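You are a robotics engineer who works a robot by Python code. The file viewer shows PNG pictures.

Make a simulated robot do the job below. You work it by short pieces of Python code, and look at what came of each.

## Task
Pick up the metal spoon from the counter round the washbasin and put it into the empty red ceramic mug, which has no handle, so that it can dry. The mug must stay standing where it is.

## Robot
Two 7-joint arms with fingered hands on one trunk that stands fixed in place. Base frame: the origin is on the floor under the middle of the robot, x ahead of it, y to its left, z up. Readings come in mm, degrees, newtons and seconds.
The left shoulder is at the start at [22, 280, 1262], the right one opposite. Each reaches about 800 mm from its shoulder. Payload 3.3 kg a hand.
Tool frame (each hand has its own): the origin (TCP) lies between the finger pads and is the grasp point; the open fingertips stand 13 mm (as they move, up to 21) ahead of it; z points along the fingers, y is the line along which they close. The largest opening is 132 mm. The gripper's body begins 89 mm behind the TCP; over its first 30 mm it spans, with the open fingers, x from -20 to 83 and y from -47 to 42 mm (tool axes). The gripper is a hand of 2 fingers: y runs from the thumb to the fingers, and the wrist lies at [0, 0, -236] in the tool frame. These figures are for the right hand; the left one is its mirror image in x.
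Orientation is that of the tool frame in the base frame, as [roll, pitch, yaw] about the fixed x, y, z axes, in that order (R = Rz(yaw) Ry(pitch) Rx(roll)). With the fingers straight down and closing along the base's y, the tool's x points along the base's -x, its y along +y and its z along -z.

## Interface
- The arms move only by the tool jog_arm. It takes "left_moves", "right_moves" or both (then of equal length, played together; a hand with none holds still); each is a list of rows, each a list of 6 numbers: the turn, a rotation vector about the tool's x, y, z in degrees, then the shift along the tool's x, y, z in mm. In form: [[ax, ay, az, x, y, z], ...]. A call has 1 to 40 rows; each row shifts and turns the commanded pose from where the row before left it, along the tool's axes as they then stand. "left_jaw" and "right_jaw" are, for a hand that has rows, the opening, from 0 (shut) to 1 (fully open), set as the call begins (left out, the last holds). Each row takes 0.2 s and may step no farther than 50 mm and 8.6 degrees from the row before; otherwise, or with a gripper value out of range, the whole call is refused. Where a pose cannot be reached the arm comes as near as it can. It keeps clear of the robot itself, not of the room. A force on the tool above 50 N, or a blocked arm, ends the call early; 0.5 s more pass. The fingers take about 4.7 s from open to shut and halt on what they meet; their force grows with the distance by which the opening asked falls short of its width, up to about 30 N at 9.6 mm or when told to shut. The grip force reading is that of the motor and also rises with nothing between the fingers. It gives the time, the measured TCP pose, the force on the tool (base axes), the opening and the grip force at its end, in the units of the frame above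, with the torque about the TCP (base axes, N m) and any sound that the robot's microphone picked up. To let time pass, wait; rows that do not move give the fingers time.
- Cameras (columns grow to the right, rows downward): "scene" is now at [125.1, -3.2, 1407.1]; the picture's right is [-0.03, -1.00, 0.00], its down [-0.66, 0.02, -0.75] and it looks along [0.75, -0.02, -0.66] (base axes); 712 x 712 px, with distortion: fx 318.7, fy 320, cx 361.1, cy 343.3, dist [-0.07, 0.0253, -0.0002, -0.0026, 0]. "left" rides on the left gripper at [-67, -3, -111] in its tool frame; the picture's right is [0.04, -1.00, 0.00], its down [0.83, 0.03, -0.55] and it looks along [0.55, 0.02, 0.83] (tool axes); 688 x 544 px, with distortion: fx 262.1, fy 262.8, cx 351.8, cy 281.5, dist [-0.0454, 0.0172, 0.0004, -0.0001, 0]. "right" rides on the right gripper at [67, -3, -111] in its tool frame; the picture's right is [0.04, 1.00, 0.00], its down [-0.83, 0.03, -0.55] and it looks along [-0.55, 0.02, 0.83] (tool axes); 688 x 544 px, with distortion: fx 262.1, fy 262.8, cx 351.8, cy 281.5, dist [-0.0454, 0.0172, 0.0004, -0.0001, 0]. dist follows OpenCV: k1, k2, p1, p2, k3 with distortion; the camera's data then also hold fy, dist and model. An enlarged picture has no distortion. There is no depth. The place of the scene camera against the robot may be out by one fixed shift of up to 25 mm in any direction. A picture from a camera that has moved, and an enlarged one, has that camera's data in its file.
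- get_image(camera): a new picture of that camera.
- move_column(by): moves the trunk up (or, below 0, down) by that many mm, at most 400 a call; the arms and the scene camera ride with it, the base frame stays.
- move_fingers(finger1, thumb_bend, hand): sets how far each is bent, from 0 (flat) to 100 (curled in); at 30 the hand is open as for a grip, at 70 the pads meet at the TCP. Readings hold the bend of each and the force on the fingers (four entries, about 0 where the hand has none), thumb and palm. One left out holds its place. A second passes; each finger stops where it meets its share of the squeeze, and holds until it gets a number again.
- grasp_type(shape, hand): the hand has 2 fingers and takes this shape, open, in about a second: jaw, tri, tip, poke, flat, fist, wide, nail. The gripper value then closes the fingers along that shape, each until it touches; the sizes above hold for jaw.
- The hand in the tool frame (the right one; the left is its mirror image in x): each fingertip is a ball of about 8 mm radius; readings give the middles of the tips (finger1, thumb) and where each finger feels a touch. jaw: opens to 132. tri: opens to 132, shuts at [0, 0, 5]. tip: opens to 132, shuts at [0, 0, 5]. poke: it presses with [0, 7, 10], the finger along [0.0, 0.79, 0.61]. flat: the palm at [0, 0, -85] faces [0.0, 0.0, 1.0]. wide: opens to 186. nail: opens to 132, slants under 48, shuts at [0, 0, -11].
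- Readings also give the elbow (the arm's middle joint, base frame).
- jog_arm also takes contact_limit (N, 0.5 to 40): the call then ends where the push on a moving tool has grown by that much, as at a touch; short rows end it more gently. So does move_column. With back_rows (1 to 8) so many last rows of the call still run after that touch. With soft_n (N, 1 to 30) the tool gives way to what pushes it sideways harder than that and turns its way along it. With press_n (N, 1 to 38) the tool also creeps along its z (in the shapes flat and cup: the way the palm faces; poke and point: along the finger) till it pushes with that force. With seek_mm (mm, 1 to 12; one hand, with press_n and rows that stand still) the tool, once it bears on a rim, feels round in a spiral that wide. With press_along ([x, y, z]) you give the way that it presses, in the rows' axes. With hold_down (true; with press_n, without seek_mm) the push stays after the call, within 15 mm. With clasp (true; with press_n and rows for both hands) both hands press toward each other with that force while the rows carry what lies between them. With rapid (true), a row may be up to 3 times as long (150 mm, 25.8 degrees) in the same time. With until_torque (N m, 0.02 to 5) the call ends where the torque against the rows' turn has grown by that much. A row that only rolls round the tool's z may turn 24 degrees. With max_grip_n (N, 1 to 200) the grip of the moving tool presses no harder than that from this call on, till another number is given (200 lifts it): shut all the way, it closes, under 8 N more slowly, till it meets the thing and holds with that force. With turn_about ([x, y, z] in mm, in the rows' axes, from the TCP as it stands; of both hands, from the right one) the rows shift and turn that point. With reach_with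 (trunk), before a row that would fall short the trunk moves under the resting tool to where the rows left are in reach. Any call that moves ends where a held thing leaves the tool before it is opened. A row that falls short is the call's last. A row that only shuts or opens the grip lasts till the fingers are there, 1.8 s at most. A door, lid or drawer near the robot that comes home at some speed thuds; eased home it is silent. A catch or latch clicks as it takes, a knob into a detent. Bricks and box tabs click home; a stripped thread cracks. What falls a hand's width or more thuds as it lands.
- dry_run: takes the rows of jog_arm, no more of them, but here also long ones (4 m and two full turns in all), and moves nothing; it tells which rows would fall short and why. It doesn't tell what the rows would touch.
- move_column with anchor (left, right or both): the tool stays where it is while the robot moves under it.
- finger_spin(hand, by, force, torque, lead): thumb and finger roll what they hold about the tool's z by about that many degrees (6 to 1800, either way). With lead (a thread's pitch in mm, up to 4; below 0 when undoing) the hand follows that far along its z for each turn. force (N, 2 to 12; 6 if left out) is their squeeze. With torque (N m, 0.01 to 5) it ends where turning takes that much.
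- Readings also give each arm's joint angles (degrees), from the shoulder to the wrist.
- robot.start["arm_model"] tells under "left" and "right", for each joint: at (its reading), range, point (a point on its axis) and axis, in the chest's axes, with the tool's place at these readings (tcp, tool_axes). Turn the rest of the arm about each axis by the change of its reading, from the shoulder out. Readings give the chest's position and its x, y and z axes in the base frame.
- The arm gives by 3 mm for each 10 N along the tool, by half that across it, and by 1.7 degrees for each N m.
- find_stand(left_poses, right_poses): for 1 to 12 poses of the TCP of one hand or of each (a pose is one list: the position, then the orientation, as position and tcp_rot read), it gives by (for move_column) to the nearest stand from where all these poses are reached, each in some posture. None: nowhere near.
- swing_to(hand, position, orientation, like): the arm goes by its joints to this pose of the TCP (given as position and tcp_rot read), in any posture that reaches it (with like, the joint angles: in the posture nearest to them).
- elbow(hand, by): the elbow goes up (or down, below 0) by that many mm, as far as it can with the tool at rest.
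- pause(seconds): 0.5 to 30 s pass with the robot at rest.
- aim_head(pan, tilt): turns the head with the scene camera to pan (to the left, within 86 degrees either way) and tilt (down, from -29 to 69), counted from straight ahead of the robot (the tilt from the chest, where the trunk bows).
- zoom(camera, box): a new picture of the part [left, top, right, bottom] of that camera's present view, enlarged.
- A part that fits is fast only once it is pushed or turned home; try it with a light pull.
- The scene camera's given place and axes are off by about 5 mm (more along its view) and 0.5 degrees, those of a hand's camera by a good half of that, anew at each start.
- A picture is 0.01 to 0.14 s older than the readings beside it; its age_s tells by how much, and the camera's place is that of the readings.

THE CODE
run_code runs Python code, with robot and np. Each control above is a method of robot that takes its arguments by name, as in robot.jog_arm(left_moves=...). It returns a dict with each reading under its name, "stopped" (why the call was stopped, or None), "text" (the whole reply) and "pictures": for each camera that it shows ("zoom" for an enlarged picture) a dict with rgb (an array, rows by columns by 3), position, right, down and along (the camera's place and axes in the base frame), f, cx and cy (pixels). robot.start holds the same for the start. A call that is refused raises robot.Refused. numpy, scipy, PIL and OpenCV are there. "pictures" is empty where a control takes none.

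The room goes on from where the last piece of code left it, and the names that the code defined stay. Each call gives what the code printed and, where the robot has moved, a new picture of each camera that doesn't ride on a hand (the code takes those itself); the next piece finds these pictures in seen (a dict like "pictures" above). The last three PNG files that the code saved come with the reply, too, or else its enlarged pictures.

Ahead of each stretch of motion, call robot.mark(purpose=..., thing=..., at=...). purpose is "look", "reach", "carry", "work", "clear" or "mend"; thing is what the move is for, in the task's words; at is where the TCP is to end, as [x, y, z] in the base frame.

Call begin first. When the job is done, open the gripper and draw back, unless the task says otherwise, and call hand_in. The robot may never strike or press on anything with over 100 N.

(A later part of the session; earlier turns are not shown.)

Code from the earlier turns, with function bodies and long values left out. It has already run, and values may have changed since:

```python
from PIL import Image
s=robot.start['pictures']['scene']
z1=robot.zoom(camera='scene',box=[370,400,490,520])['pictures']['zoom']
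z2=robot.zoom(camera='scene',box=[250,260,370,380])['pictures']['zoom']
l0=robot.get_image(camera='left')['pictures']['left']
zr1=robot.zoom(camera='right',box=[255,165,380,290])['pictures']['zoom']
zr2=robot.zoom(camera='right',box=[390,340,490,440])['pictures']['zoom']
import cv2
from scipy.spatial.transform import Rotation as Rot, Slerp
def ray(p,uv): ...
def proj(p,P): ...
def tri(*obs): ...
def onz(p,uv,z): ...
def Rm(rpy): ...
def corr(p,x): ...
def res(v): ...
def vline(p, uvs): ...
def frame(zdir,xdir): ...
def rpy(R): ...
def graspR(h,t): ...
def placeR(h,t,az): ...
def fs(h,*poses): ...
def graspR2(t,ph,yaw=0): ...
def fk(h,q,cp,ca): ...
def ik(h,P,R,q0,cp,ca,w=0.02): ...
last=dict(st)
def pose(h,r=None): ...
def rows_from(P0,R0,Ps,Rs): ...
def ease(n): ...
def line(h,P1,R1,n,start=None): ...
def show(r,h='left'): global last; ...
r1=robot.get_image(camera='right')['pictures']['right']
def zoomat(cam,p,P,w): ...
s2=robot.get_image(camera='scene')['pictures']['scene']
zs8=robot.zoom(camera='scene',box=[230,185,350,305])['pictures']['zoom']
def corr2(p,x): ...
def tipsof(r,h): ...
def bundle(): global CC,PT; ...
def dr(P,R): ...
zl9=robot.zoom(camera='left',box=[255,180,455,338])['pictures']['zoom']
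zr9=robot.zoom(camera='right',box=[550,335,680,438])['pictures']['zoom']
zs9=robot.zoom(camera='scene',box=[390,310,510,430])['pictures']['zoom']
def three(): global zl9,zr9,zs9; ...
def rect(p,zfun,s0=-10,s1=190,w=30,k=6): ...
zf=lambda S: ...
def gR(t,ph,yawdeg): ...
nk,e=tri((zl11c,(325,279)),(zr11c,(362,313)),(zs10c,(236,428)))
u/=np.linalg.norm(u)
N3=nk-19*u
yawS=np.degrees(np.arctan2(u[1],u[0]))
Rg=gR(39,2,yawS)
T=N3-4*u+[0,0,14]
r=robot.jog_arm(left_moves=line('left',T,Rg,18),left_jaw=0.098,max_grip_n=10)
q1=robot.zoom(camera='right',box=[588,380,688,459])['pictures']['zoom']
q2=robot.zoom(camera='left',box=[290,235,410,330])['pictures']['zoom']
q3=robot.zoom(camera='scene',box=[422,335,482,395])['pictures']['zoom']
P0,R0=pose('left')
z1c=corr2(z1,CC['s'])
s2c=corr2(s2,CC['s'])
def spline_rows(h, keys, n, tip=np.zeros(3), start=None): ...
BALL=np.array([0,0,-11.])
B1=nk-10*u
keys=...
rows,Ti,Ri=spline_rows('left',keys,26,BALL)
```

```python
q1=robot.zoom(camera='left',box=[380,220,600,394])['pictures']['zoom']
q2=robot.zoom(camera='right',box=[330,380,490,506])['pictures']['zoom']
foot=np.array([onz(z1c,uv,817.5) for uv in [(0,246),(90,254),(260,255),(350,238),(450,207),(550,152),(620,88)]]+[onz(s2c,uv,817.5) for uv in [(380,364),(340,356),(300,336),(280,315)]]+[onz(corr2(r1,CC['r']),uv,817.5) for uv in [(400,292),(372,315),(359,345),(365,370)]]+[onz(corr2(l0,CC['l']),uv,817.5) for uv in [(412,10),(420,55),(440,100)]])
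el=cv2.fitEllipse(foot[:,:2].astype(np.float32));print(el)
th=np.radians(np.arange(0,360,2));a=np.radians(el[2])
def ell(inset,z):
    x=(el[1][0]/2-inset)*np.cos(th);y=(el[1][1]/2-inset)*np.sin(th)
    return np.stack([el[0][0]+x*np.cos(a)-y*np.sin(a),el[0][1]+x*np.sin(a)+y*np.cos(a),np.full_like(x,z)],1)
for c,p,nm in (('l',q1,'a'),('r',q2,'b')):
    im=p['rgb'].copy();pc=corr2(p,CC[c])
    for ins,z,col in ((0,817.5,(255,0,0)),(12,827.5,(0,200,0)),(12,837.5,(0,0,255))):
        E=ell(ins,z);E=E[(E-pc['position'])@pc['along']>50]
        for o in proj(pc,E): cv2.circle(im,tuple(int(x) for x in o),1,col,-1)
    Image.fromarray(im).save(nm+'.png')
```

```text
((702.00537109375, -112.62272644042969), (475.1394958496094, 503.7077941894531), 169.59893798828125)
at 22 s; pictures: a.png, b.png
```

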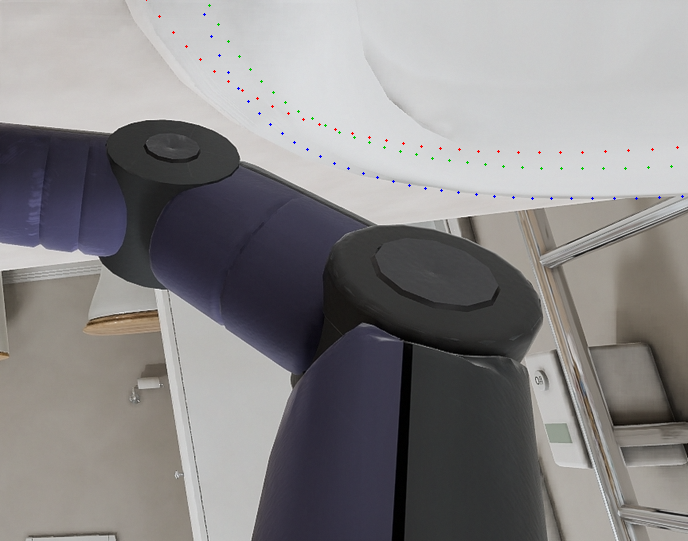

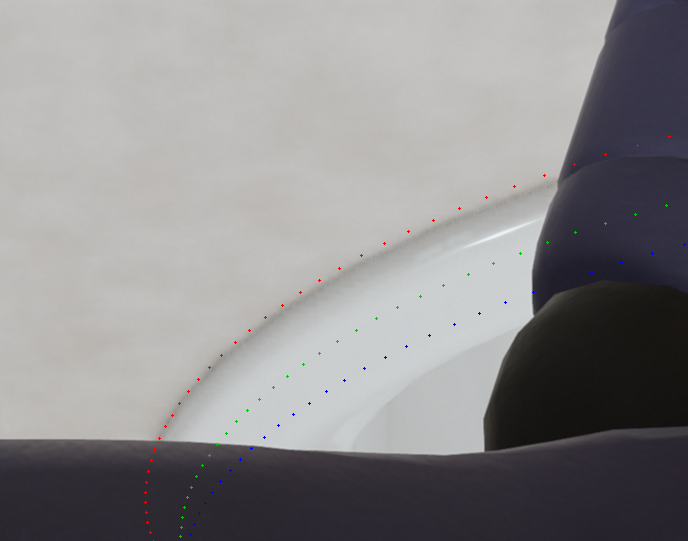

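```python
B0=nk-19*u;B0[2]=837.5
Rb=gR(34,10,yawS)
rows0,T0,R0s=spline_rows('left',[(1,B0,Rb)],5,BALL)
def slide(yend,start=None,ph=0,t=6):
    keys=[(0.1,[435,-134,837.3],gR(32,10,79)),(0.3,[427,-93,837],gR(25,9,86)),(0.6,[421,-93+(yend+93)*3/7,836.5],gR(16,5,89)),(1,[420,yend,836.5],gR(t,ph,90))]
    return spline_rows('left',keys,24,BALL,start=start)
for yend,ph,t in ((30,0,6),(30,0,0),(30,-8,4),(50,0,0),(50,-8,4),(70,-8,4),(70,-12,4)):
    rows,Ti,Ri=slide(yend,(T0[-1],R0s[-1]),ph,t)
    print(yend,ph,t,robot.dry_run(left_moves=rows0+rows)['text'][:200])
print([onz(corr2(s,CC['s']),uv,100) for uv in [(245,545),(150,625),(60,705)]])
```

```text
30 0 6 every row is in reach
left fingertips at the last pose, as now bent (base frame): [[405.0, 29.0, 836.0], [435.0, 29.0, 836.0]]
30 0 0 every row is in reach
left fingertips at the last pose, as now bent (base frame): [[405.0, 29.0, 836.0], [435.0, 29.0, 836.0]]
30 -8 4 every row is in reach
left fingertips at the last pose, as now bent (base frame): [[406.0, 29.0, 838.0], [435.0, 29.0, 834.0]]
50 0 0 every row is in reach
left fingertips at the last pose, as now bent (base frame): [[406.0, 49.0, 836.0], [436.0, 49.0, 836.0]]
50 -8 4 every row is in reach
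left fingertips at the last pose, as now bent (base frame): [[406.0, 49.0, 838.0], [435.0, 49.0, 834.0]]
70 -8 4 every row is in reach
left fingertips at the last pose, as now bent (base frame): [[405.0, 69.0, 838.0], [435.0, 69.0, 833.0]]
70 -12 4 every row is in reach
left fingertips at the last pose, as now bent (base frame): [[406.0, 69.0, 839.0], [435.0, 69.0, 832.0]]
[array([492.22, 390.82, 100.  ]), array([268.23, 638.05, 100.  ]), array([123.08, 796.16, 100.  ])]
at 22 s; pictures: scene
```

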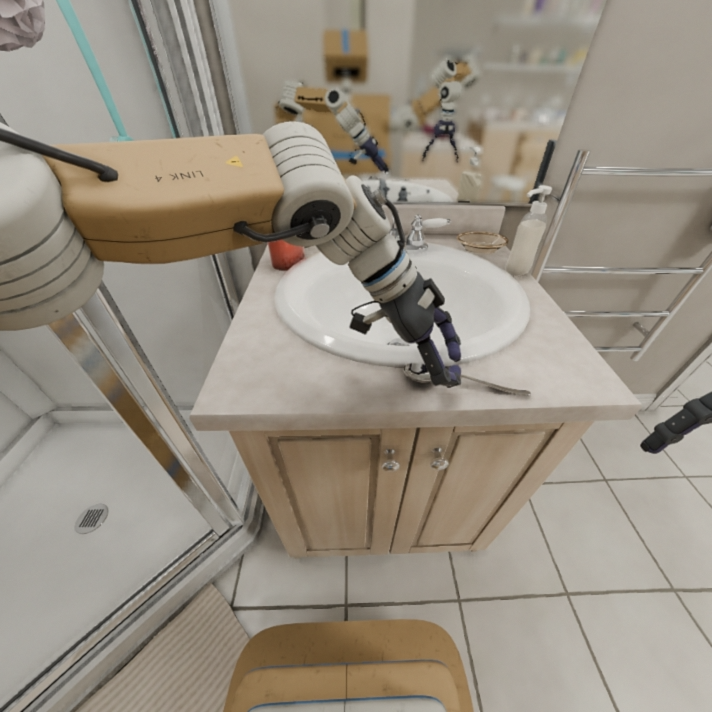

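```python
robot.mark(purpose='mend',thing='metal spoon',at=[float(x) for x in T0[-1]])
r=robot.jog_arm(left_moves=rows0,contact_limit=4)
show(r);st10=dict(r)
three()
print(tipsof(r,'left'),np.mean(tipsof(r,'left'),0),B0)
```

```text
stopped None
clock 24.0
left_position [434.8, -161.9, 828.0]
left_tcp_rot [-168.1, -33.5, -110.9]
left_ft_force [-0.4, -0.9, 0.0]
left_wrist_torque [0.04, -0.05, 0.01]
left_gripper_width 13.4
left_finger_force 0.1
left_shape nail
left_bend [71.0, 56.0]
left_finger forces [0.0, 0.0, 0.0, 0.1, 0.0, 0.0]
left_fingertips [[0.0, 15.2, -11.5], [-0.3, -15.4, -10.4]]
left_joint angles [117.5, -11.4, -107.0, 66.1, -38.6, 28.7, -10.8]
left_elbow [310.4, 197.3, 1095.5]
left joints allow a turn about the tool's z of [70.0, -190.0]
trunk travel left (down, up) [-284.0, 477.0]
chest position [29.0, -1.5, 1001.7]
chest axes [[0.9925, 0.0003, -0.1219], [0.0, 1.0, 0.0022], [0.1219, -0.0021, 0.9925]]
[array([ 420.29, -151.56,  834.77]), array([ 449.59, -159.39,  838.97])] [ 434.94 -155.48  836.87] [ 434.28 -154.66  837.5 ]
at 24 s; pictures: scene, a.png, b.png, c.png
```

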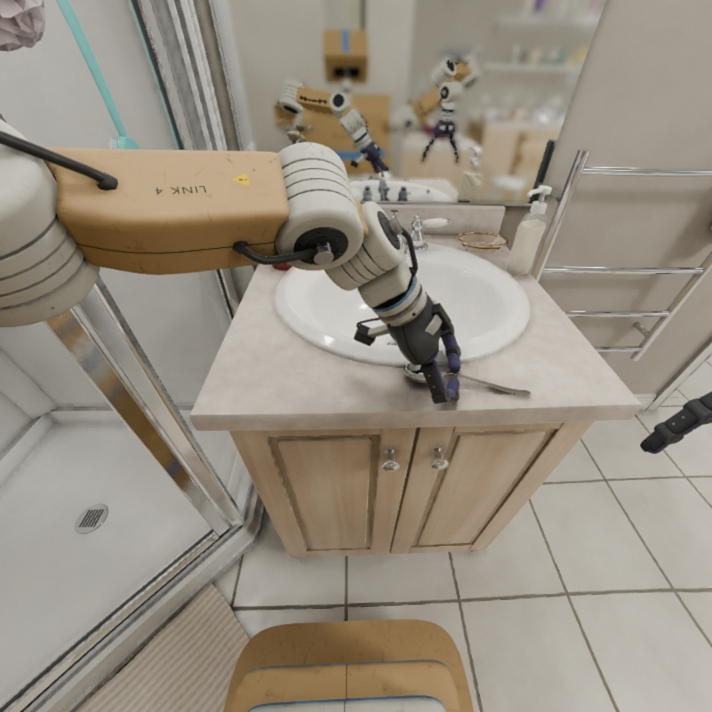

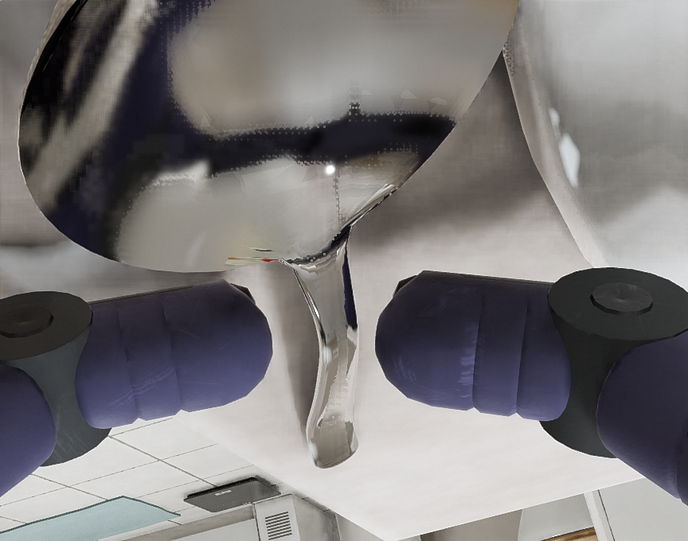

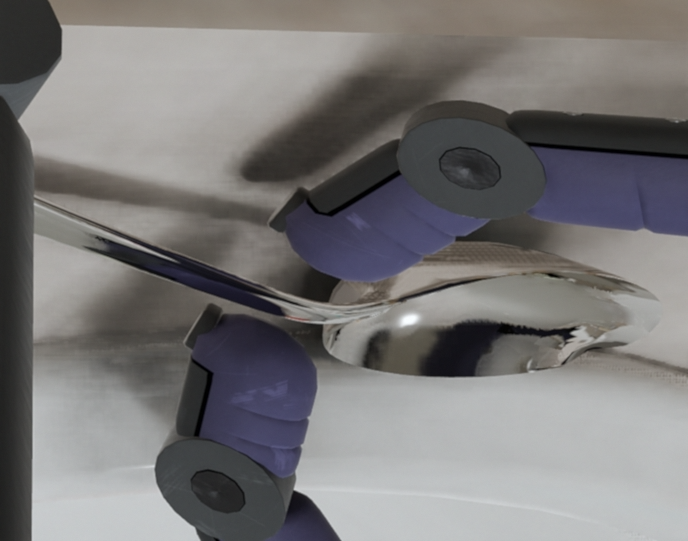

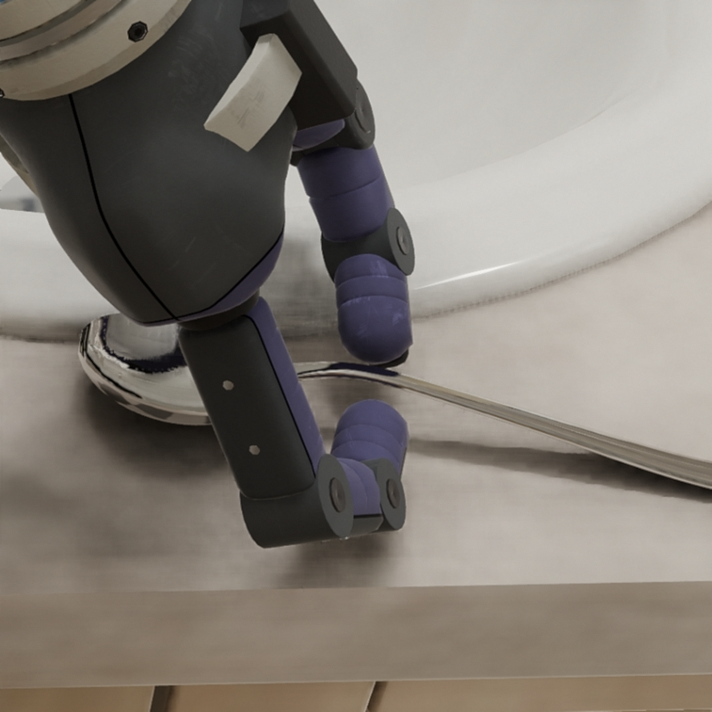

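```python
rows,Ti,Ri=slide(40,None,0,4)
robot.mark(purpose='work',thing='metal spoon',at=[float(x) for x in Ti[-1]])
r=robot.jog_arm(left_moves=rows,left_jaw=0.052,max_grip_n=5)
show(r);st11=dict(r)
def three2(P=None,wr=110,ws=100):
    global zl9,zr9,zs9
    if P is None: P=np.mean(tipsof(last,'left'),0)
    zl9=robot.zoom(camera='left',box=[255,195,455,353])['pictures']['zoom']
    rr=robot.get_image(camera='right')['pictures']['right'];ss=robot.get_image(camera='scene')['pictures']['scene']
    zr9=zoomat('right',corr2(rr,CC['r']),P,wr);zs9=zoomat('scene',corr2(ss,CC['s']),P,ws)
    for p,nm in ((zl9,'a'),(zr9,'b'),(zs9,'c')):
        Image.fromarray(p['rgb']).save(nm+'.png')
three2(ws=150)
print(tipsof(r,'left'),np.mean(tipsof(r,'left'),0))
```

```text
stopped None
clock 29.2
left_position [417.4, 40.4, 825.4]
left_tcp_rot [-179.8, -4.2, -90.0]
left_ft_force [-0.2, -0.2, -1.0]
left_wrist_torque [-0.02, -0.01, -0.02]
left_gripper_width 6.3
left_finger_force 0.1
left_shape nail
left_bend [73.0, 58.0]
left_finger forces [0.1, 0.1, 0.0, 0.0, 0.2, 0.0]
left_fingertips [[0.8, 11.3, -10.1], [-0.3, -11.3, -11.2]]
left_joint angles [131.7, -2.6, -113.5, 82.7, -64.1, 37.5, -1.8]
left_elbow [290.5, 240.7, 1157.9]
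left joints allow a turn about the tool's z of [190.0, -180.0]
trunk travel left (down, up) [-284.0, 477.0]
chest position [27.7, -0.9, 1001.4]
chest axes [[0.9925, 0.0002, -0.1225], [0.0, 1.0, 0.0017], [0.1225, -0.0017, 0.9925]]
[array([406.06,  40.34, 835.49]), array([428.66,  41.52, 836.59])] [417.36  40.93 836.04]
at 29 s; pictures: scene, a.png, b.png, c.png
```

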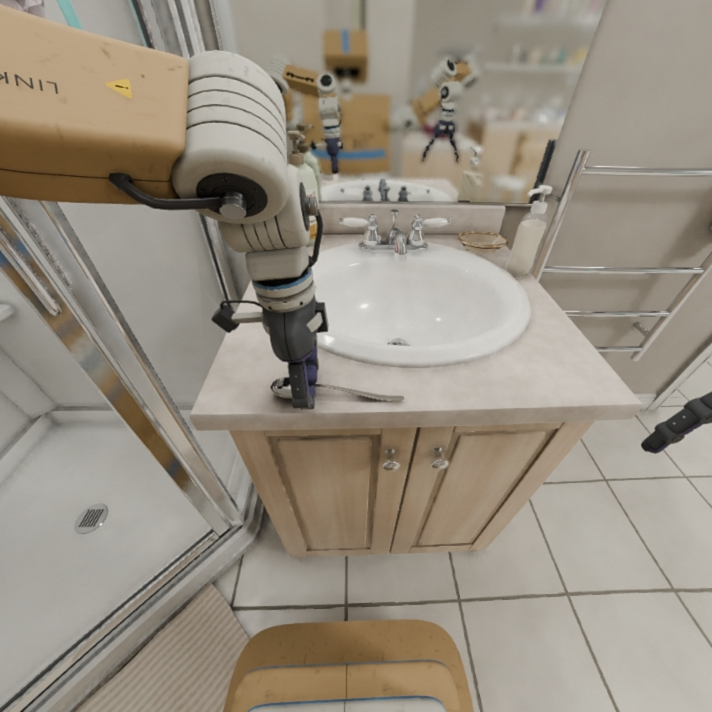

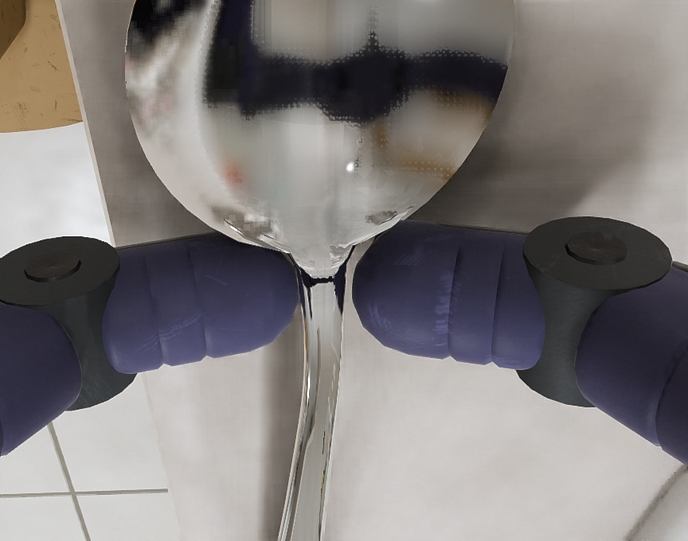

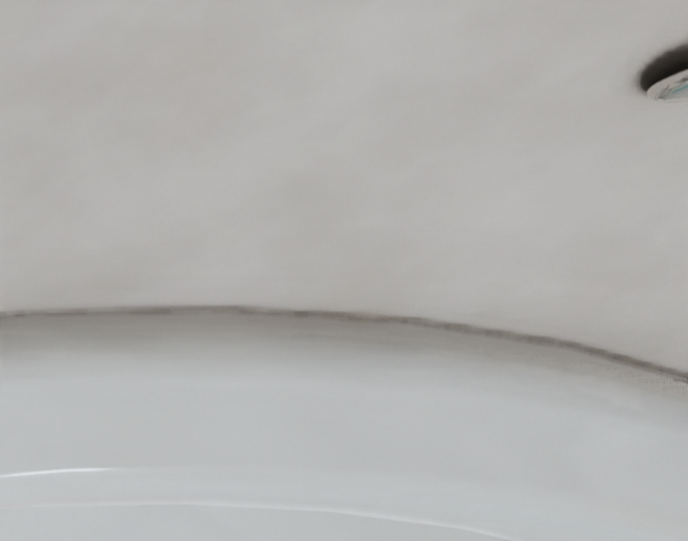

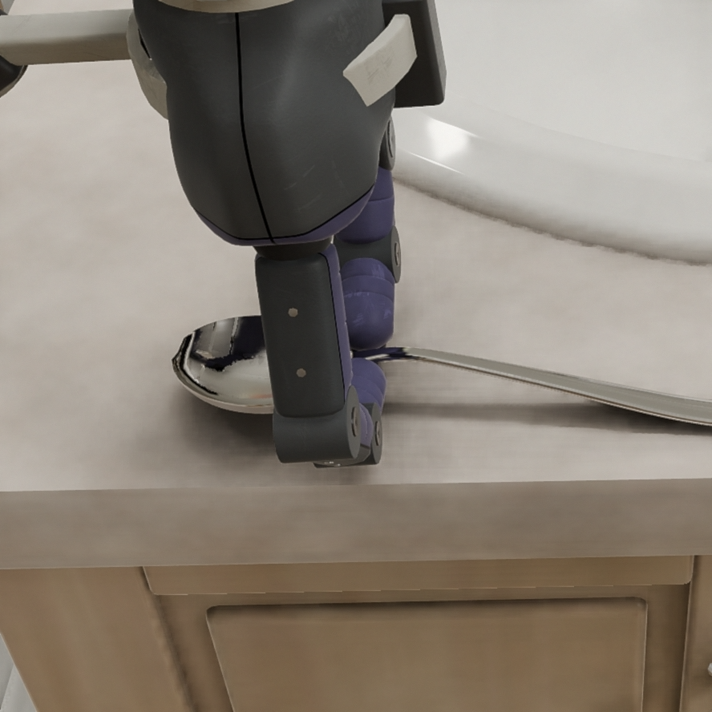

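```python
ss=robot.get_image(camera='scene')['pictures']['scene']
tp=onz(corr2(ss,CC['s']),(404,399),822.5);print(tp,tri((corr2(ss,CC['s']),(404,399)),(corr2(zr9,CC['r']),(648,96))))
Bm=np.mean(tipsof(last,'left'),0)
u=Bm-tp;u[2]=0;print(np.linalg.norm(u));u/=np.linalg.norm(u);yawS=np.degrees(np.arctan2(u[1],u[0]));print(yawS)
B2=Bm-10*u;B2[2]=840.8
rows,Ti,Ri=spline_rows('left',[(1,B2,gR(3,0,yawS))],4,BALL)
robot.mark(purpose='reach',thing='metal spoon',at=[float(x) for x in Ti[-1]])
r=robot.jog_arm(left_moves=rows,left_jaw=0.095)
show(r);st12=dict(r)
three2(ws=100)
print(tipsof(r,'left'),np.mean(tipsof(r,'left'),0))
l5=robot.zoom(camera='left',box=[205,170,505,407])['pictures']['zoom'];Image.fromarray(l5['rgb']).save('b.png')
```

```text
[403.15 -82.98 822.5 ] (array([405.64, -83.38, 822.72]), array([2.08, 2.08]))
124.72022986380395
83.45741335811657
stopped None
clock 30.4
left_position [418.1, 30.2, 829.4]
left_tcp_rot [179.8, -3.1, -96.2]
left_ft_force [-0.4, 0.3, -0.1]
left_wrist_torque [-0.05, 0.03, 0.0]
left_gripper_width 10.9
left_finger_force 0.0
left_shape nail
left_bend [71.0, 56.0]
left_finger forces [0.0, 0.0, 0.1, 0.1, 0.1, 0.0]
left_fingertips [[-0.4, 13.7, -10.1], [0.3, -15.2, -10.6]]
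left_joint angles [133.0, -6.5, -115.5, 78.7, -63.8, 41.4, -8.5]
left_elbow [281.1, 220.9, 1160.2]
left joints allow a turn about the tool's z of [190.0, -190.0]
trunk travel left (down, up) [-284.0, 477.0]
chest position [27.7, -1.1, 1001.4]
chest axes [[0.9925, 0.0002, -0.1225], [0.0, 1.0, 0.0019], [0.1225, -0.0019, 0.9925]]
[array([404.62,  32.62, 839.51]), array([433.28,  28.82, 839.95])] [418.95  30.72 839.73]
at 30 s; pictures: scene, a.png, c.png, b.png
```

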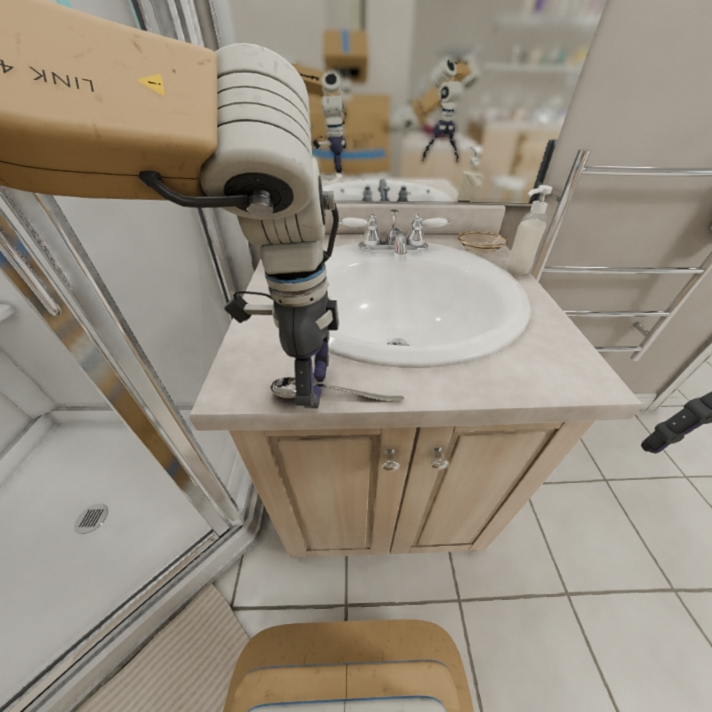

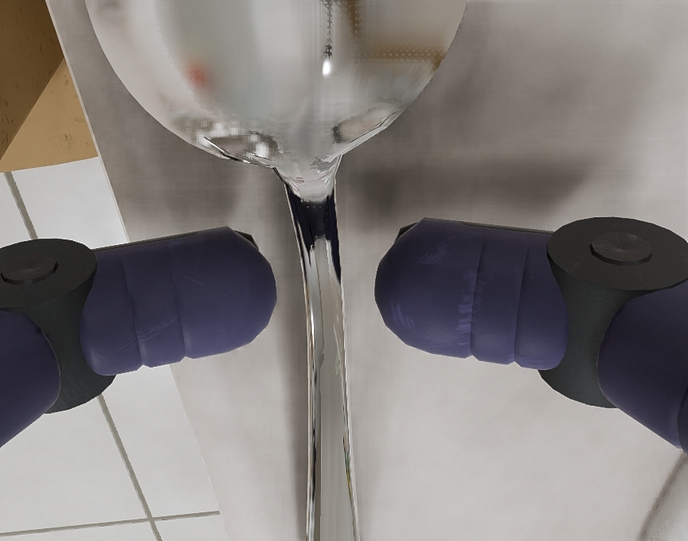

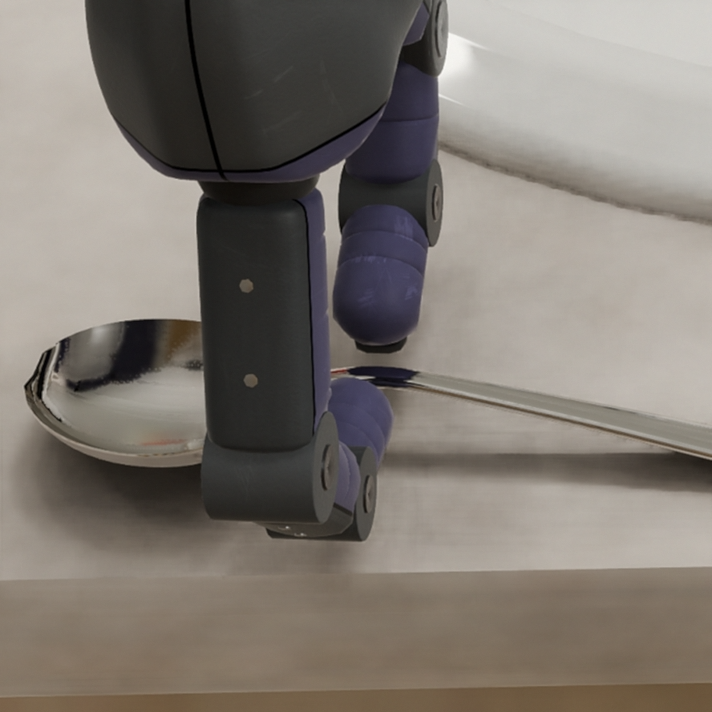

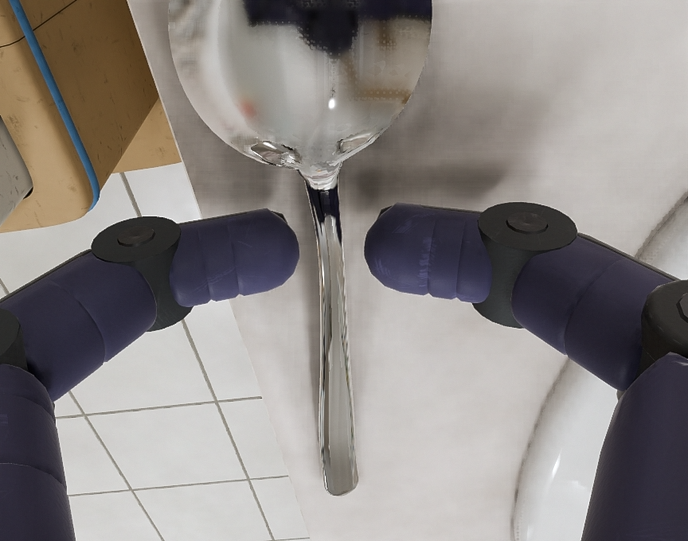

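```python
r=robot.jog_arm(left_moves=[[0]*6],left_jaw=0,max_grip_n=5)
show(r);st13=dict(r)
three2(ws=100)
l5=robot.zoom(camera='left',box=[205,170,505,407])['pictures']['zoom'];Image.fromarray(l5['rgb']).save('b.png')
```

```text
stopped None
clock 31.3
left_position [418.0, 30.2, 829.7]
left_tcp_rot [179.9, -3.1, -96.1]
left_ft_force [-0.3, -0.7, 1.2]
left_mean force [0.03, -0.22, 0.56]
left_wrist_torque [-0.02, 0.0, -0.04]
left_gripper_width 2.2
left_finger_force 5.0
left_shape nail
left_bend [75.0, 88.0]
left_finger forces [3.1, 0.0, 0.0, 0.0, 3.0, 0.0]
left_fingertips [[-0.2, 7.1, -12.4], [-0.9, -8.0, -11.3]]
left_touch [[0.6, 1.7, -7.9], [0.7, -2.8, -7.3]]
left_joint angles [133.0, -6.4, -115.5, 78.7, -63.8, 41.4, -8.5]
left_elbow [281.1, 220.9, 1160.2]
left joints allow a turn about the tool's z of [190.0, -190.0]
trunk travel left (down, up) [-284.0, 477.0]
chest position [27.6, -1.0, 1001.4]
chest axes [[0.9925, 0.0002, -0.1224], [0.0, 1.0, 0.0018], [0.1224, -0.0018, 0.9925]]
at 31 s; pictures: scene, a.png, c.png, b.png
```

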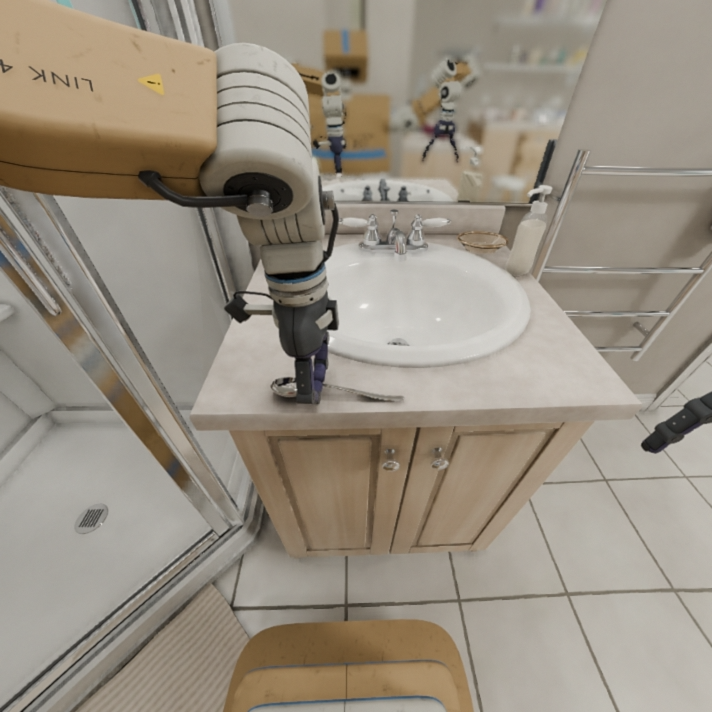

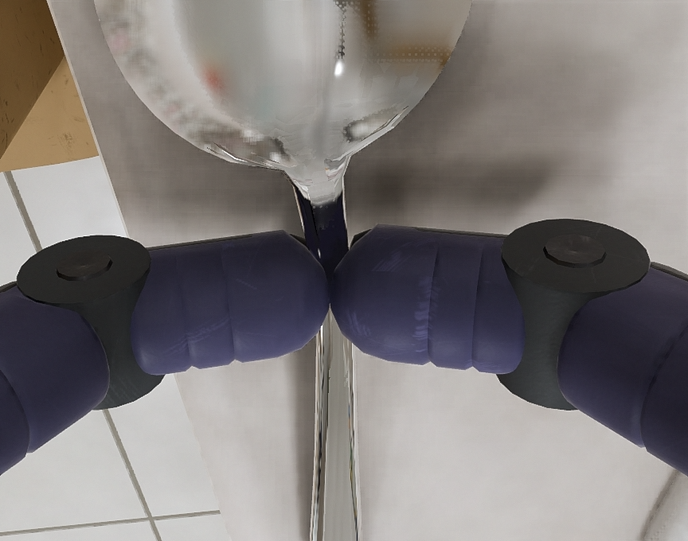

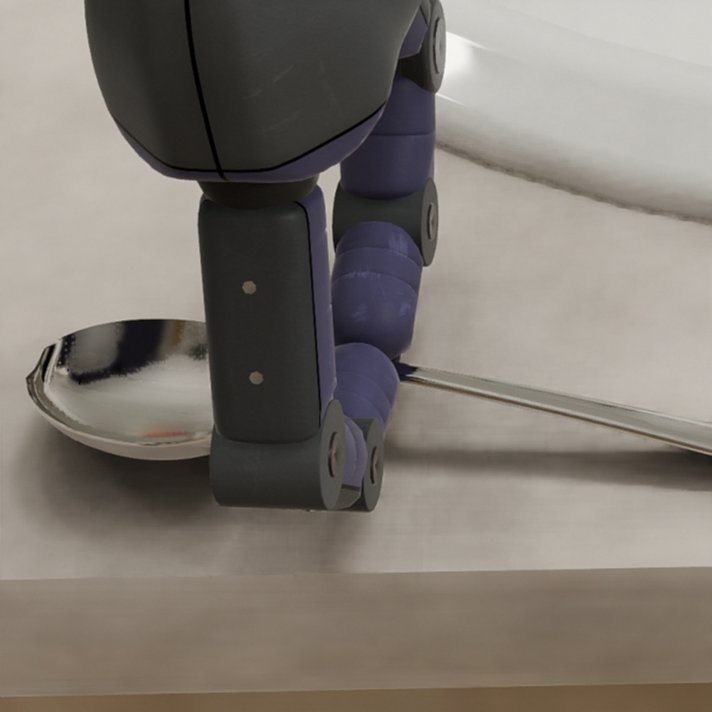

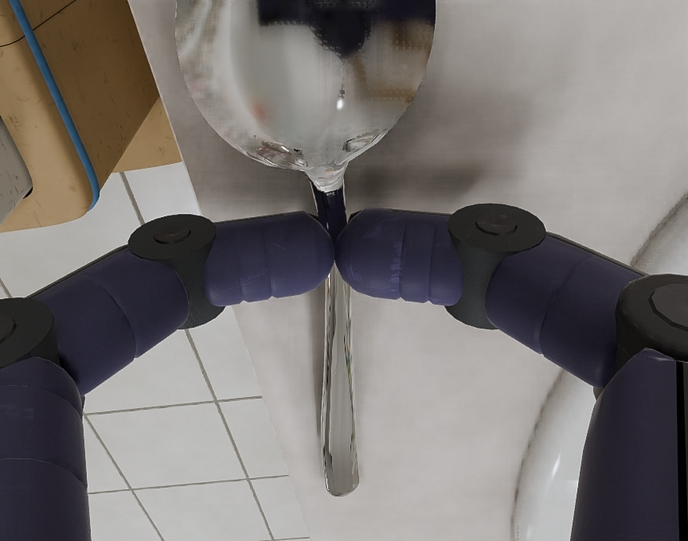

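```python
P0,R0=pose('left')
T=P0+[3,0,28]
robot.mark(purpose='carry',thing='metal spoon',at=[float(x) for x in T])
r=robot.jog_arm(left_moves=line('left',T,None,6))
show(r);st14=dict(r)
three2(ws=200)
l5=robot.zoom(camera='left',box=[205,170,505,407])['pictures']['zoom'];Image.fromarray(l5['rgb']).save('b.png')
```

```text
stopped None
clock 32.8
left_position [420.5, 28.7, 857.7]
left_tcp_rot [-180.0, -3.1, -96.1]
left_ft_force [0.3, -0.9, -0.1]
left_wrist_torque [0.03, 0.0, 0.01]
left_gripper_width 0.0
left_finger_force 5.3
left_shape nail
left_bend [75.0, 87.0]
left_finger forces [4.4, 0.1, 0.0, 0.0, 4.4, 0.1]
left_fingertips [[-0.5, 7.4, -10.7], [-0.9, -8.0, -11.3]]
left_touch [[-0.7, 1.0, -6.0], [0.5, -2.2, -5.3]]
left_joint angles [136.4, -7.7, -116.2, 74.9, -65.5, 46.5, -11.4]
left_elbow [273.0, 215.2, 1169.5]
left joints allow a turn about the tool's z of [190.0, -190.0]
trunk travel left (down, up) [-284.0, 477.0]
chest position [27.7, -1.1, 1001.4]
chest axes [[0.9925, 0.0002, -0.1224], [0.0, 1.0, 0.0019], [0.1224, -0.0019, 0.9925]]
at 33 s; pictures: scene, a.png, c.png, b.png
```

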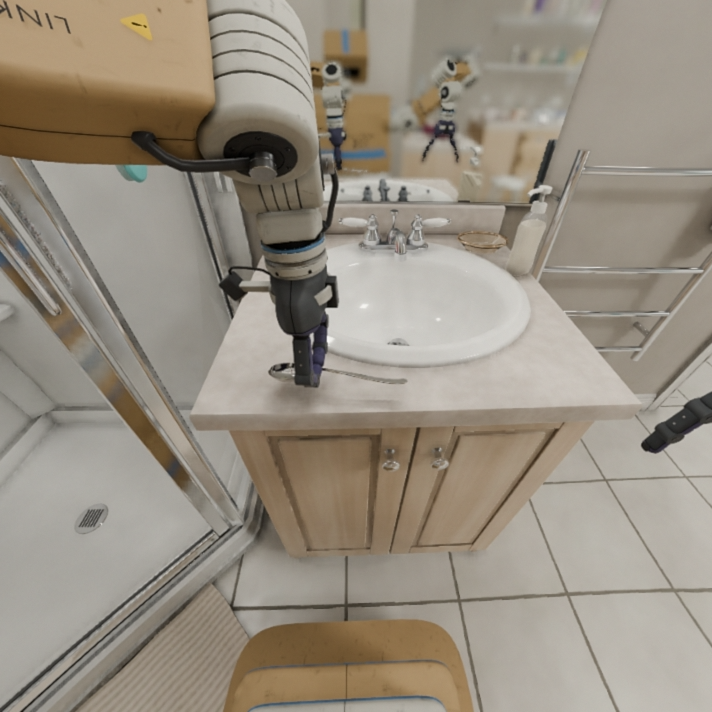

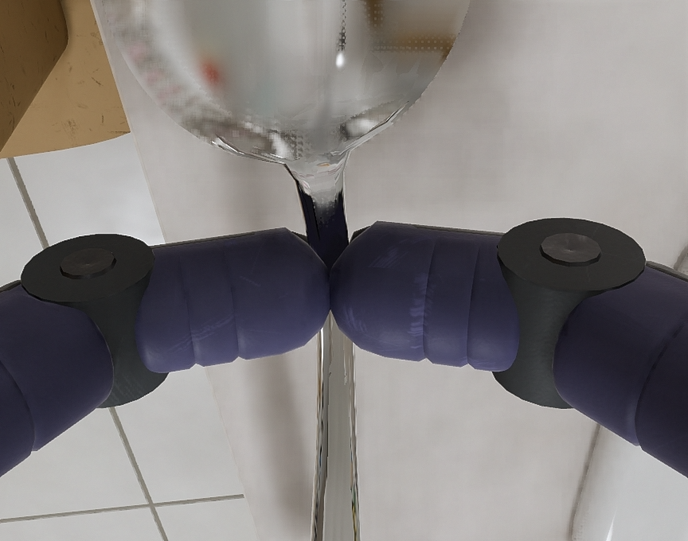

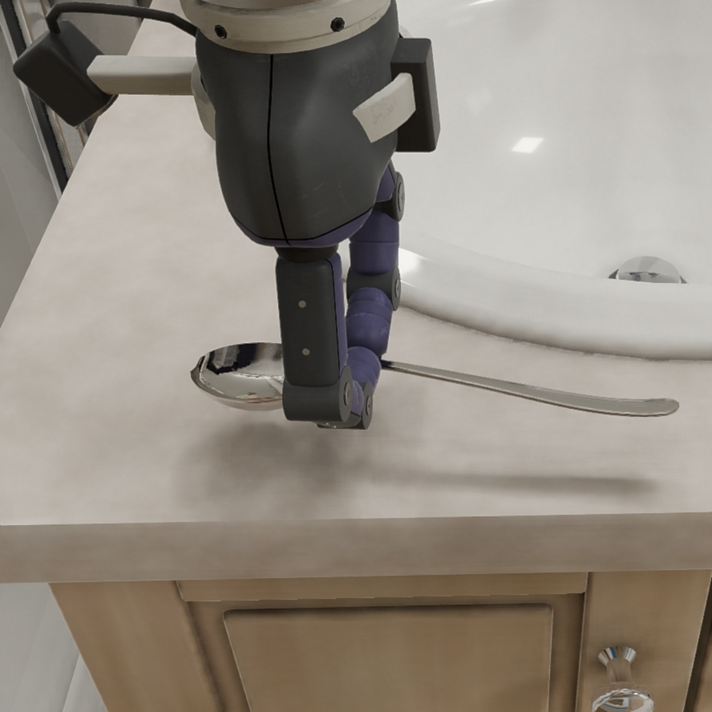

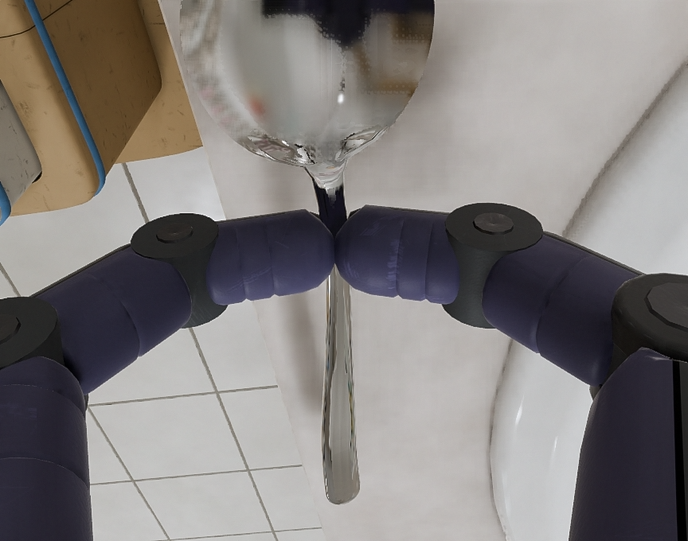

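```python
P0,R0=pose('left')
X,e=tri((corr2(l5,CC['l']),(343,503)),(corr2(zs9,CC['s']),(679,406)));TIP=R0.T@(X-P0);print(X,e,TIP)
z2c=corr2(z2,CC['s']);zs8c=corr2(zs8,CC['s']);zr2c=corr2(zr2,CC['r'])
def top(p,z,k=3):
    xs=np.arange(870,730,-1/k);ys=np.arange(190,60,-1/k)
    Y,X_=np.meshgrid(ys,xs);P=np.stack([X_,Y,np.full_like(Y,z)],-1)
    uv=proj(p,P.reshape(-1,3)).reshape(Y.shape+(2,)).astype(np.float32)
    im=cv2.remap(p['rgb'],uv[...,0],uv[...,1],cv2.INTER_LINEAR)
    for x in range(740,870,20): cv2.line(im,(0,(870-x)*k),(999,(870-x)*k),(0,255,255) if x==800 else (120,160,160),1)
    for y in range(80,190,20): cv2.line(im,((190-y)*k,0),((190-y)*k,999),(0,255,255) if y==140 else (120,160,160),1)
    return im
Image.fromarray(np.vstack([np.hstack([top(p,z) for p in (z2c,zs8c,zr2c)]) for z in (910,915)])).save('a.png')
Rp=placeR('left',10,-3)
Rmid=Slerp([0,1],Rot.from_matrix([R0,Rp]))
H=np.array([765,137,950])-Rp@TIP;print(H)
keys=[(0.25,[480,55,950],Rmid(0.22).as_matrix()),(0.6,[620,105,1035],Rmid(0.65).as_matrix()),(1,H,Rp)]
rows,Ti,Ri=spline_rows('left',keys,26)
print(np.abs(np.array(rows)).max(0),np.linalg.norm(np.array(rows)[:,:3],axis=1).max())
q=np.array(last['left_joint angles']);cp=np.array(last['chest position']);ca=np.array(last['chest axes'])
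for i,(t,R) in enumerate(zip(Ti,Ri)):
    q,e=ik('left',t,R,q,cp,ca,0.1)
    if i%3==1: print((t+R@TIP).round(),q.round(),round(e,1),fk('left',q,cp,ca)[2][[3,5]].round().tolist())
print(robot.dry_run(left_moves=rows)['text'])
```

```text
[406.98 -85.1  855.15] [1.1 1.1] [114.29   1.35   8.74]
[ 776.15  135.06 1064.07]
[ 3.64  4.09  4.58 22.24 15.46 14.16] 7.138575274313467
[409. -81. 866.] [ 139.  -11. -120.   71.  -66.   49.  -16.] 0.0 [[261.0, 200.0, 1179.0], [420.0, 37.0, 1110.0]]
[420. -68. 891.] [ 145.  -16. -127.   66.  -65.   55.  -25.] 0.1 [[236.0, 176.0, 1195.0], [416.0, 29.0, 1144.0]]
[443. -47. 916.] [ 151.  -22. -137.   60.  -61.   59.  -35.] 0.1 [[213.0, 152.0, 1202.0], [416.0, 23.0, 1176.0]]
[486.  -7. 932.] [ 152.  -23. -139.   58.  -63.   47.  -51.] 0.6 [[208.0, 148.0, 1204.0], [415.0, 27.0, 1191.0]]
[552.  41. 942.] [ 153.  -20. -143.   64.  -53.   29.  -60.] 0.1 [[211.0, 163.0, 1211.0], [429.0, 48.0, 1183.0]]
[619.  78. 945.] [ 149.  -16. -147.   65.  -45.   13.  -70.] 0.0 [[229.0, 183.0, 1205.0], [456.0, 76.0, 1161.0]]
[681. 107. 948.] [ 142.  -11. -147.   61.  -39.   -1.  -85.] 0.0 [[257.0, 208.0, 1187.0], [490.0, 106.0, 1140.0]]
[733. 126. 950.] [ 136.   -7. -147.   55.  -30.   -8.  -99.] 0.0 [[281.0, 229.0, 1163.0], [522.0, 131.0, 1119.0]]
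[765. 137. 950.] [ 130.   -5. -147.   49.  -23.  -10. -108.] 0.0 [[296.0, 239.0, 1141.0], [544.0, 147.0, 1105.0]]
left hand would fall short: row 7, 8, 9, 10 (row 7: the arm would meet the robot's body; short by 19.0 mm and 4.0 degrees; another posture of the arm reaches the last pose; with reach_with the robot looks for a place from which the rows are in reach)
left fingertips at the last pose, as now bent (base frame): [[767.0, 141.0, 1066.0], [765.0, 125.0, 1066.0]]
at 33 s; pictures: scene, a.png
```

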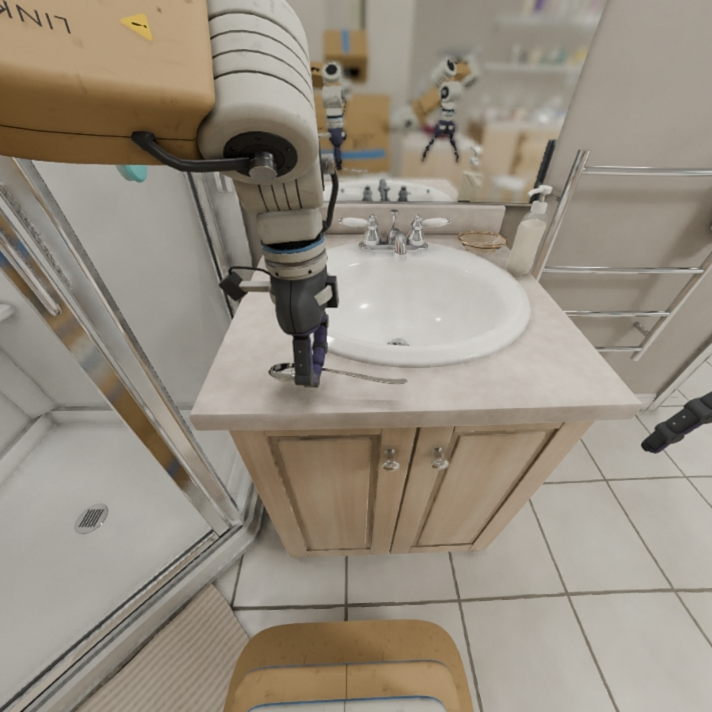

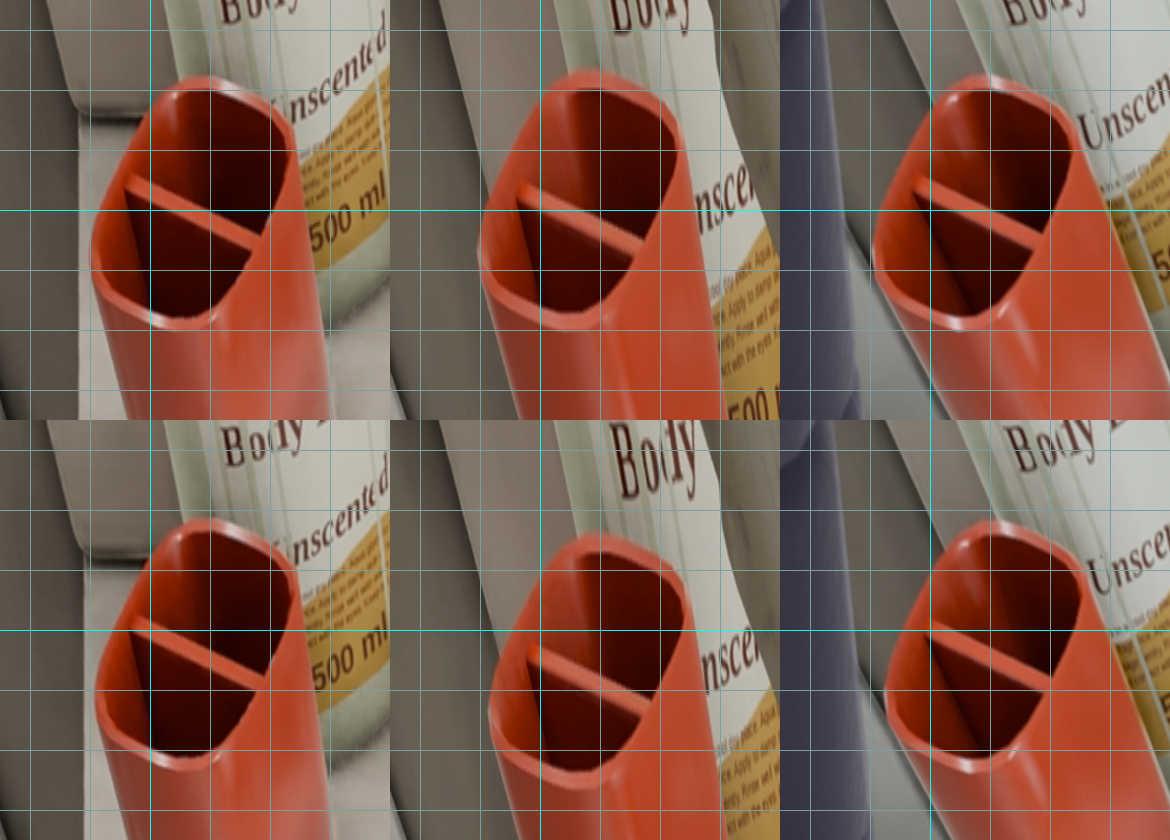

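```python
W=np.array([0,0,-236.])
W0=P0+R0@W;W1=H+Rp@W
keys=[(0.3,W0+(W1-W0)*0.3+[0,18,38],Rmid(0.27).as_matrix()),(0.6,W0+(W1-W0)*0.58+[0,18,35],Rmid(0.62).as_matrix()),(1,W1,Rp)]
rows,Ti,Ri=spline_rows('left',keys,24,W)
print(np.linalg.norm(np.array(rows)[:,:3],axis=1).max(),np.linalg.norm(np.array(rows)[:,3:],axis=1).max())
q=np.array(last['left_joint angles'])
for i,(t,R) in enumerate(zip(Ti,Ri)):
    q,e=ik('left',t,R,q,cp,ca,0.1)
    if i%2==1: print((t+R@TIP).round(),q.round(),round(e,1),fk('left',q,cp,ca)[2][[3,5]].round().tolist(),(t+R@np.array([-85,0,-111])).round())
print(robot.dry_run(left_moves=rows)['text'])
```

```text
7.3419331122983955 29.589884049873756
[418. -67. 859.] [ 138.   -9. -121.   72.  -65.   48.  -17.] 0.0 [[266.0, 209.0, 1177.0], [427.0, 50.0, 1102.0]] [445. 132. 976.]
[435. -40. 864.] [ 141.  -10. -126.   71.  -64.   48.  -24.] 0.0 [[258.0, 207.0, 1185.0], [435.0, 62.0, 1115.0]] [467. 149. 995.]
[459.  -8. 871.] [ 143.  -11. -132.   69.  -62.   47.  -33.] 0.0 [[251.0, 203.0, 1192.0], [445.0, 75.0, 1128.0]] [ 496.  168. 1019.]
[490.  27. 874.] [ 144.  -12. -138.   67.  -59.   44.  -41.] 0.0 [[249.0, 201.0, 1194.0], [457.0, 89.0, 1135.0]] [ 528.  184. 1041.]
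[532.  64. 875.] [ 144.  -12. -144.   66.  -55.   37.  -49.] 0.0 [[249.0, 201.0, 1193.0], [469.0, 102.0, 1135.0]] [ 565.  194. 1065.]
[579.  95. 884.] [ 143.  -12. -147.   63.  -51.   27.  -59.] 0.0 [[254.0, 203.0, 1189.0], [481.0, 112.0, 1135.0]] [ 600.  195. 1093.]
[627. 118. 900.] [ 141.  -10. -147.   60.  -48.   16.  -70.] 0.0 [[262.0, 211.0, 1182.0], [494.0, 122.0, 1135.0]] [ 629.  189. 1122.]
[667. 131. 915.] [ 139.   -9. -147.   57.  -44.    8.  -80.] 0.0 [[271.0, 218.0, 1174.0], [506.0, 130.0, 1132.0]] [ 649.  180. 1141.]
[702. 138. 927.] [ 136.   -8. -147.   55.  -38.    1.  -89.] 0.0 [[279.0, 225.0, 1165.0], [519.0, 136.0, 1125.0]] [ 664.  169. 1154.]
[731. 140. 937.] [ 134.   -6. -147.   53.  -32.   -5.  -97.] 0.0 [[286.0, 231.0, 1156.0], [529.0, 142.0, 1117.0]] [ 673.  157. 1162.]
[752. 139. 945.] [ 132.   -5. -147.   51.  -27.   -8. -104.] 0.0 [[292.0, 236.0, 1147.0], [538.0, 145.0, 1110.0]] [ 679.  147. 1165.]
[765. 137. 950.] [ 130.   -5. -147.   49.  -23.  -10. -108.] 0.0 [[296.0, 239.0, 1141.0], [544.0, 147.0, 1105.0]] [ 682.  140. 1167.]
every row is in reach
left fingertips at the last pose, as now bent (base frame): [[767.0, 141.0, 1066.0], [765.0, 125.0, 1066.0]]
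at 33 s; pictures: scene
```

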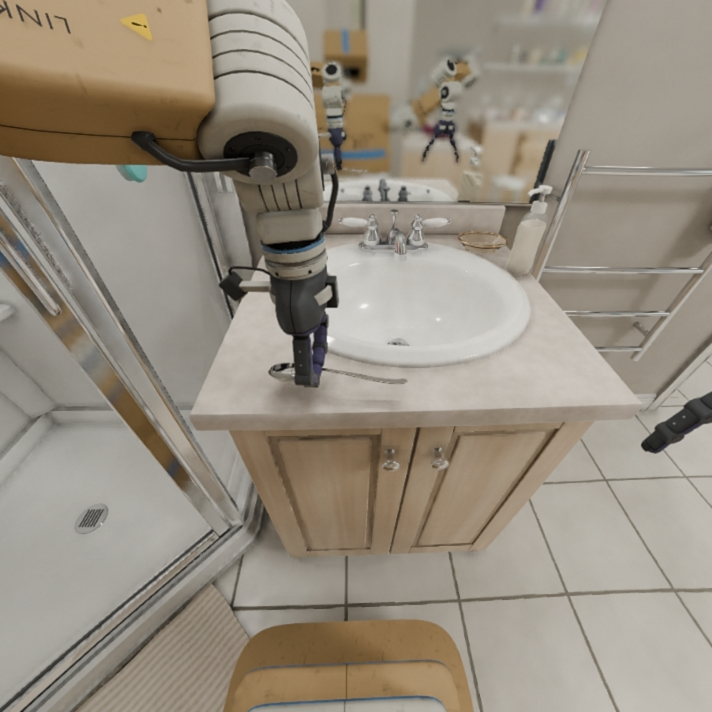

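```python
robot.mark(purpose='carry',thing='metal spoon',at=[float(x) for x in H])
r=robot.jog_arm(left_moves=rows)
show(r);st15=dict(r)
l6=robot.get_image(camera='left')['pictures']['left']
zl12=robot.zoom(camera='left',box=[215,200,495,421])['pictures']['zoom']
zs12=robot.zoom(camera='scene',box=[190,95,380,285])['pictures']['zoom']
for p,nm in ((l6,'a'),(zl12,'b'),(zs12,'c')):
    Image.fromarray(p['rgb']).save(nm+'.png')
```

```text
stopped None
clock 38.1
left_position [777.6, 133.3, 1064.6]
left_tcp_rot [178.5, 79.8, 175.1]
left_ft_force [-0.4, 1.0, -0.3]
left_wrist_torque [0.01, 0.03, 0.0]
left_gripper_width 0.0
left_finger_force 4.6
left_shape nail
left_bend [75.0, 87.0]
left_finger forces [6.2, 0.0, 0.1, 0.1, 5.4, 0.0]
left_fingertips [[-0.5, 7.4, -10.7], [0.1, -9.4, -11.1]]
left_touch [[-0.3, 0.8, -5.9], [-0.5, -3.3, -3.3]]
left_joint angles [126.7, 1.9, -126.6, 50.4, -29.1, -17.7, -126.4]
left_elbow [306.7, 264.6, 1131.3]
left joints allow a turn about the tool's z of [60.0, -320.0]
trunk travel left (down, up) [-284.0, 477.0]
chest position [28.2, -0.5, 1001.8]
chest axes [[0.9924, 0.0002, -0.1228], [0.0, 1.0, 0.0013], [0.1228, -0.0013, 0.9924]]
at 38 s; pictures: scene, a.png, b.png, c.png
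```

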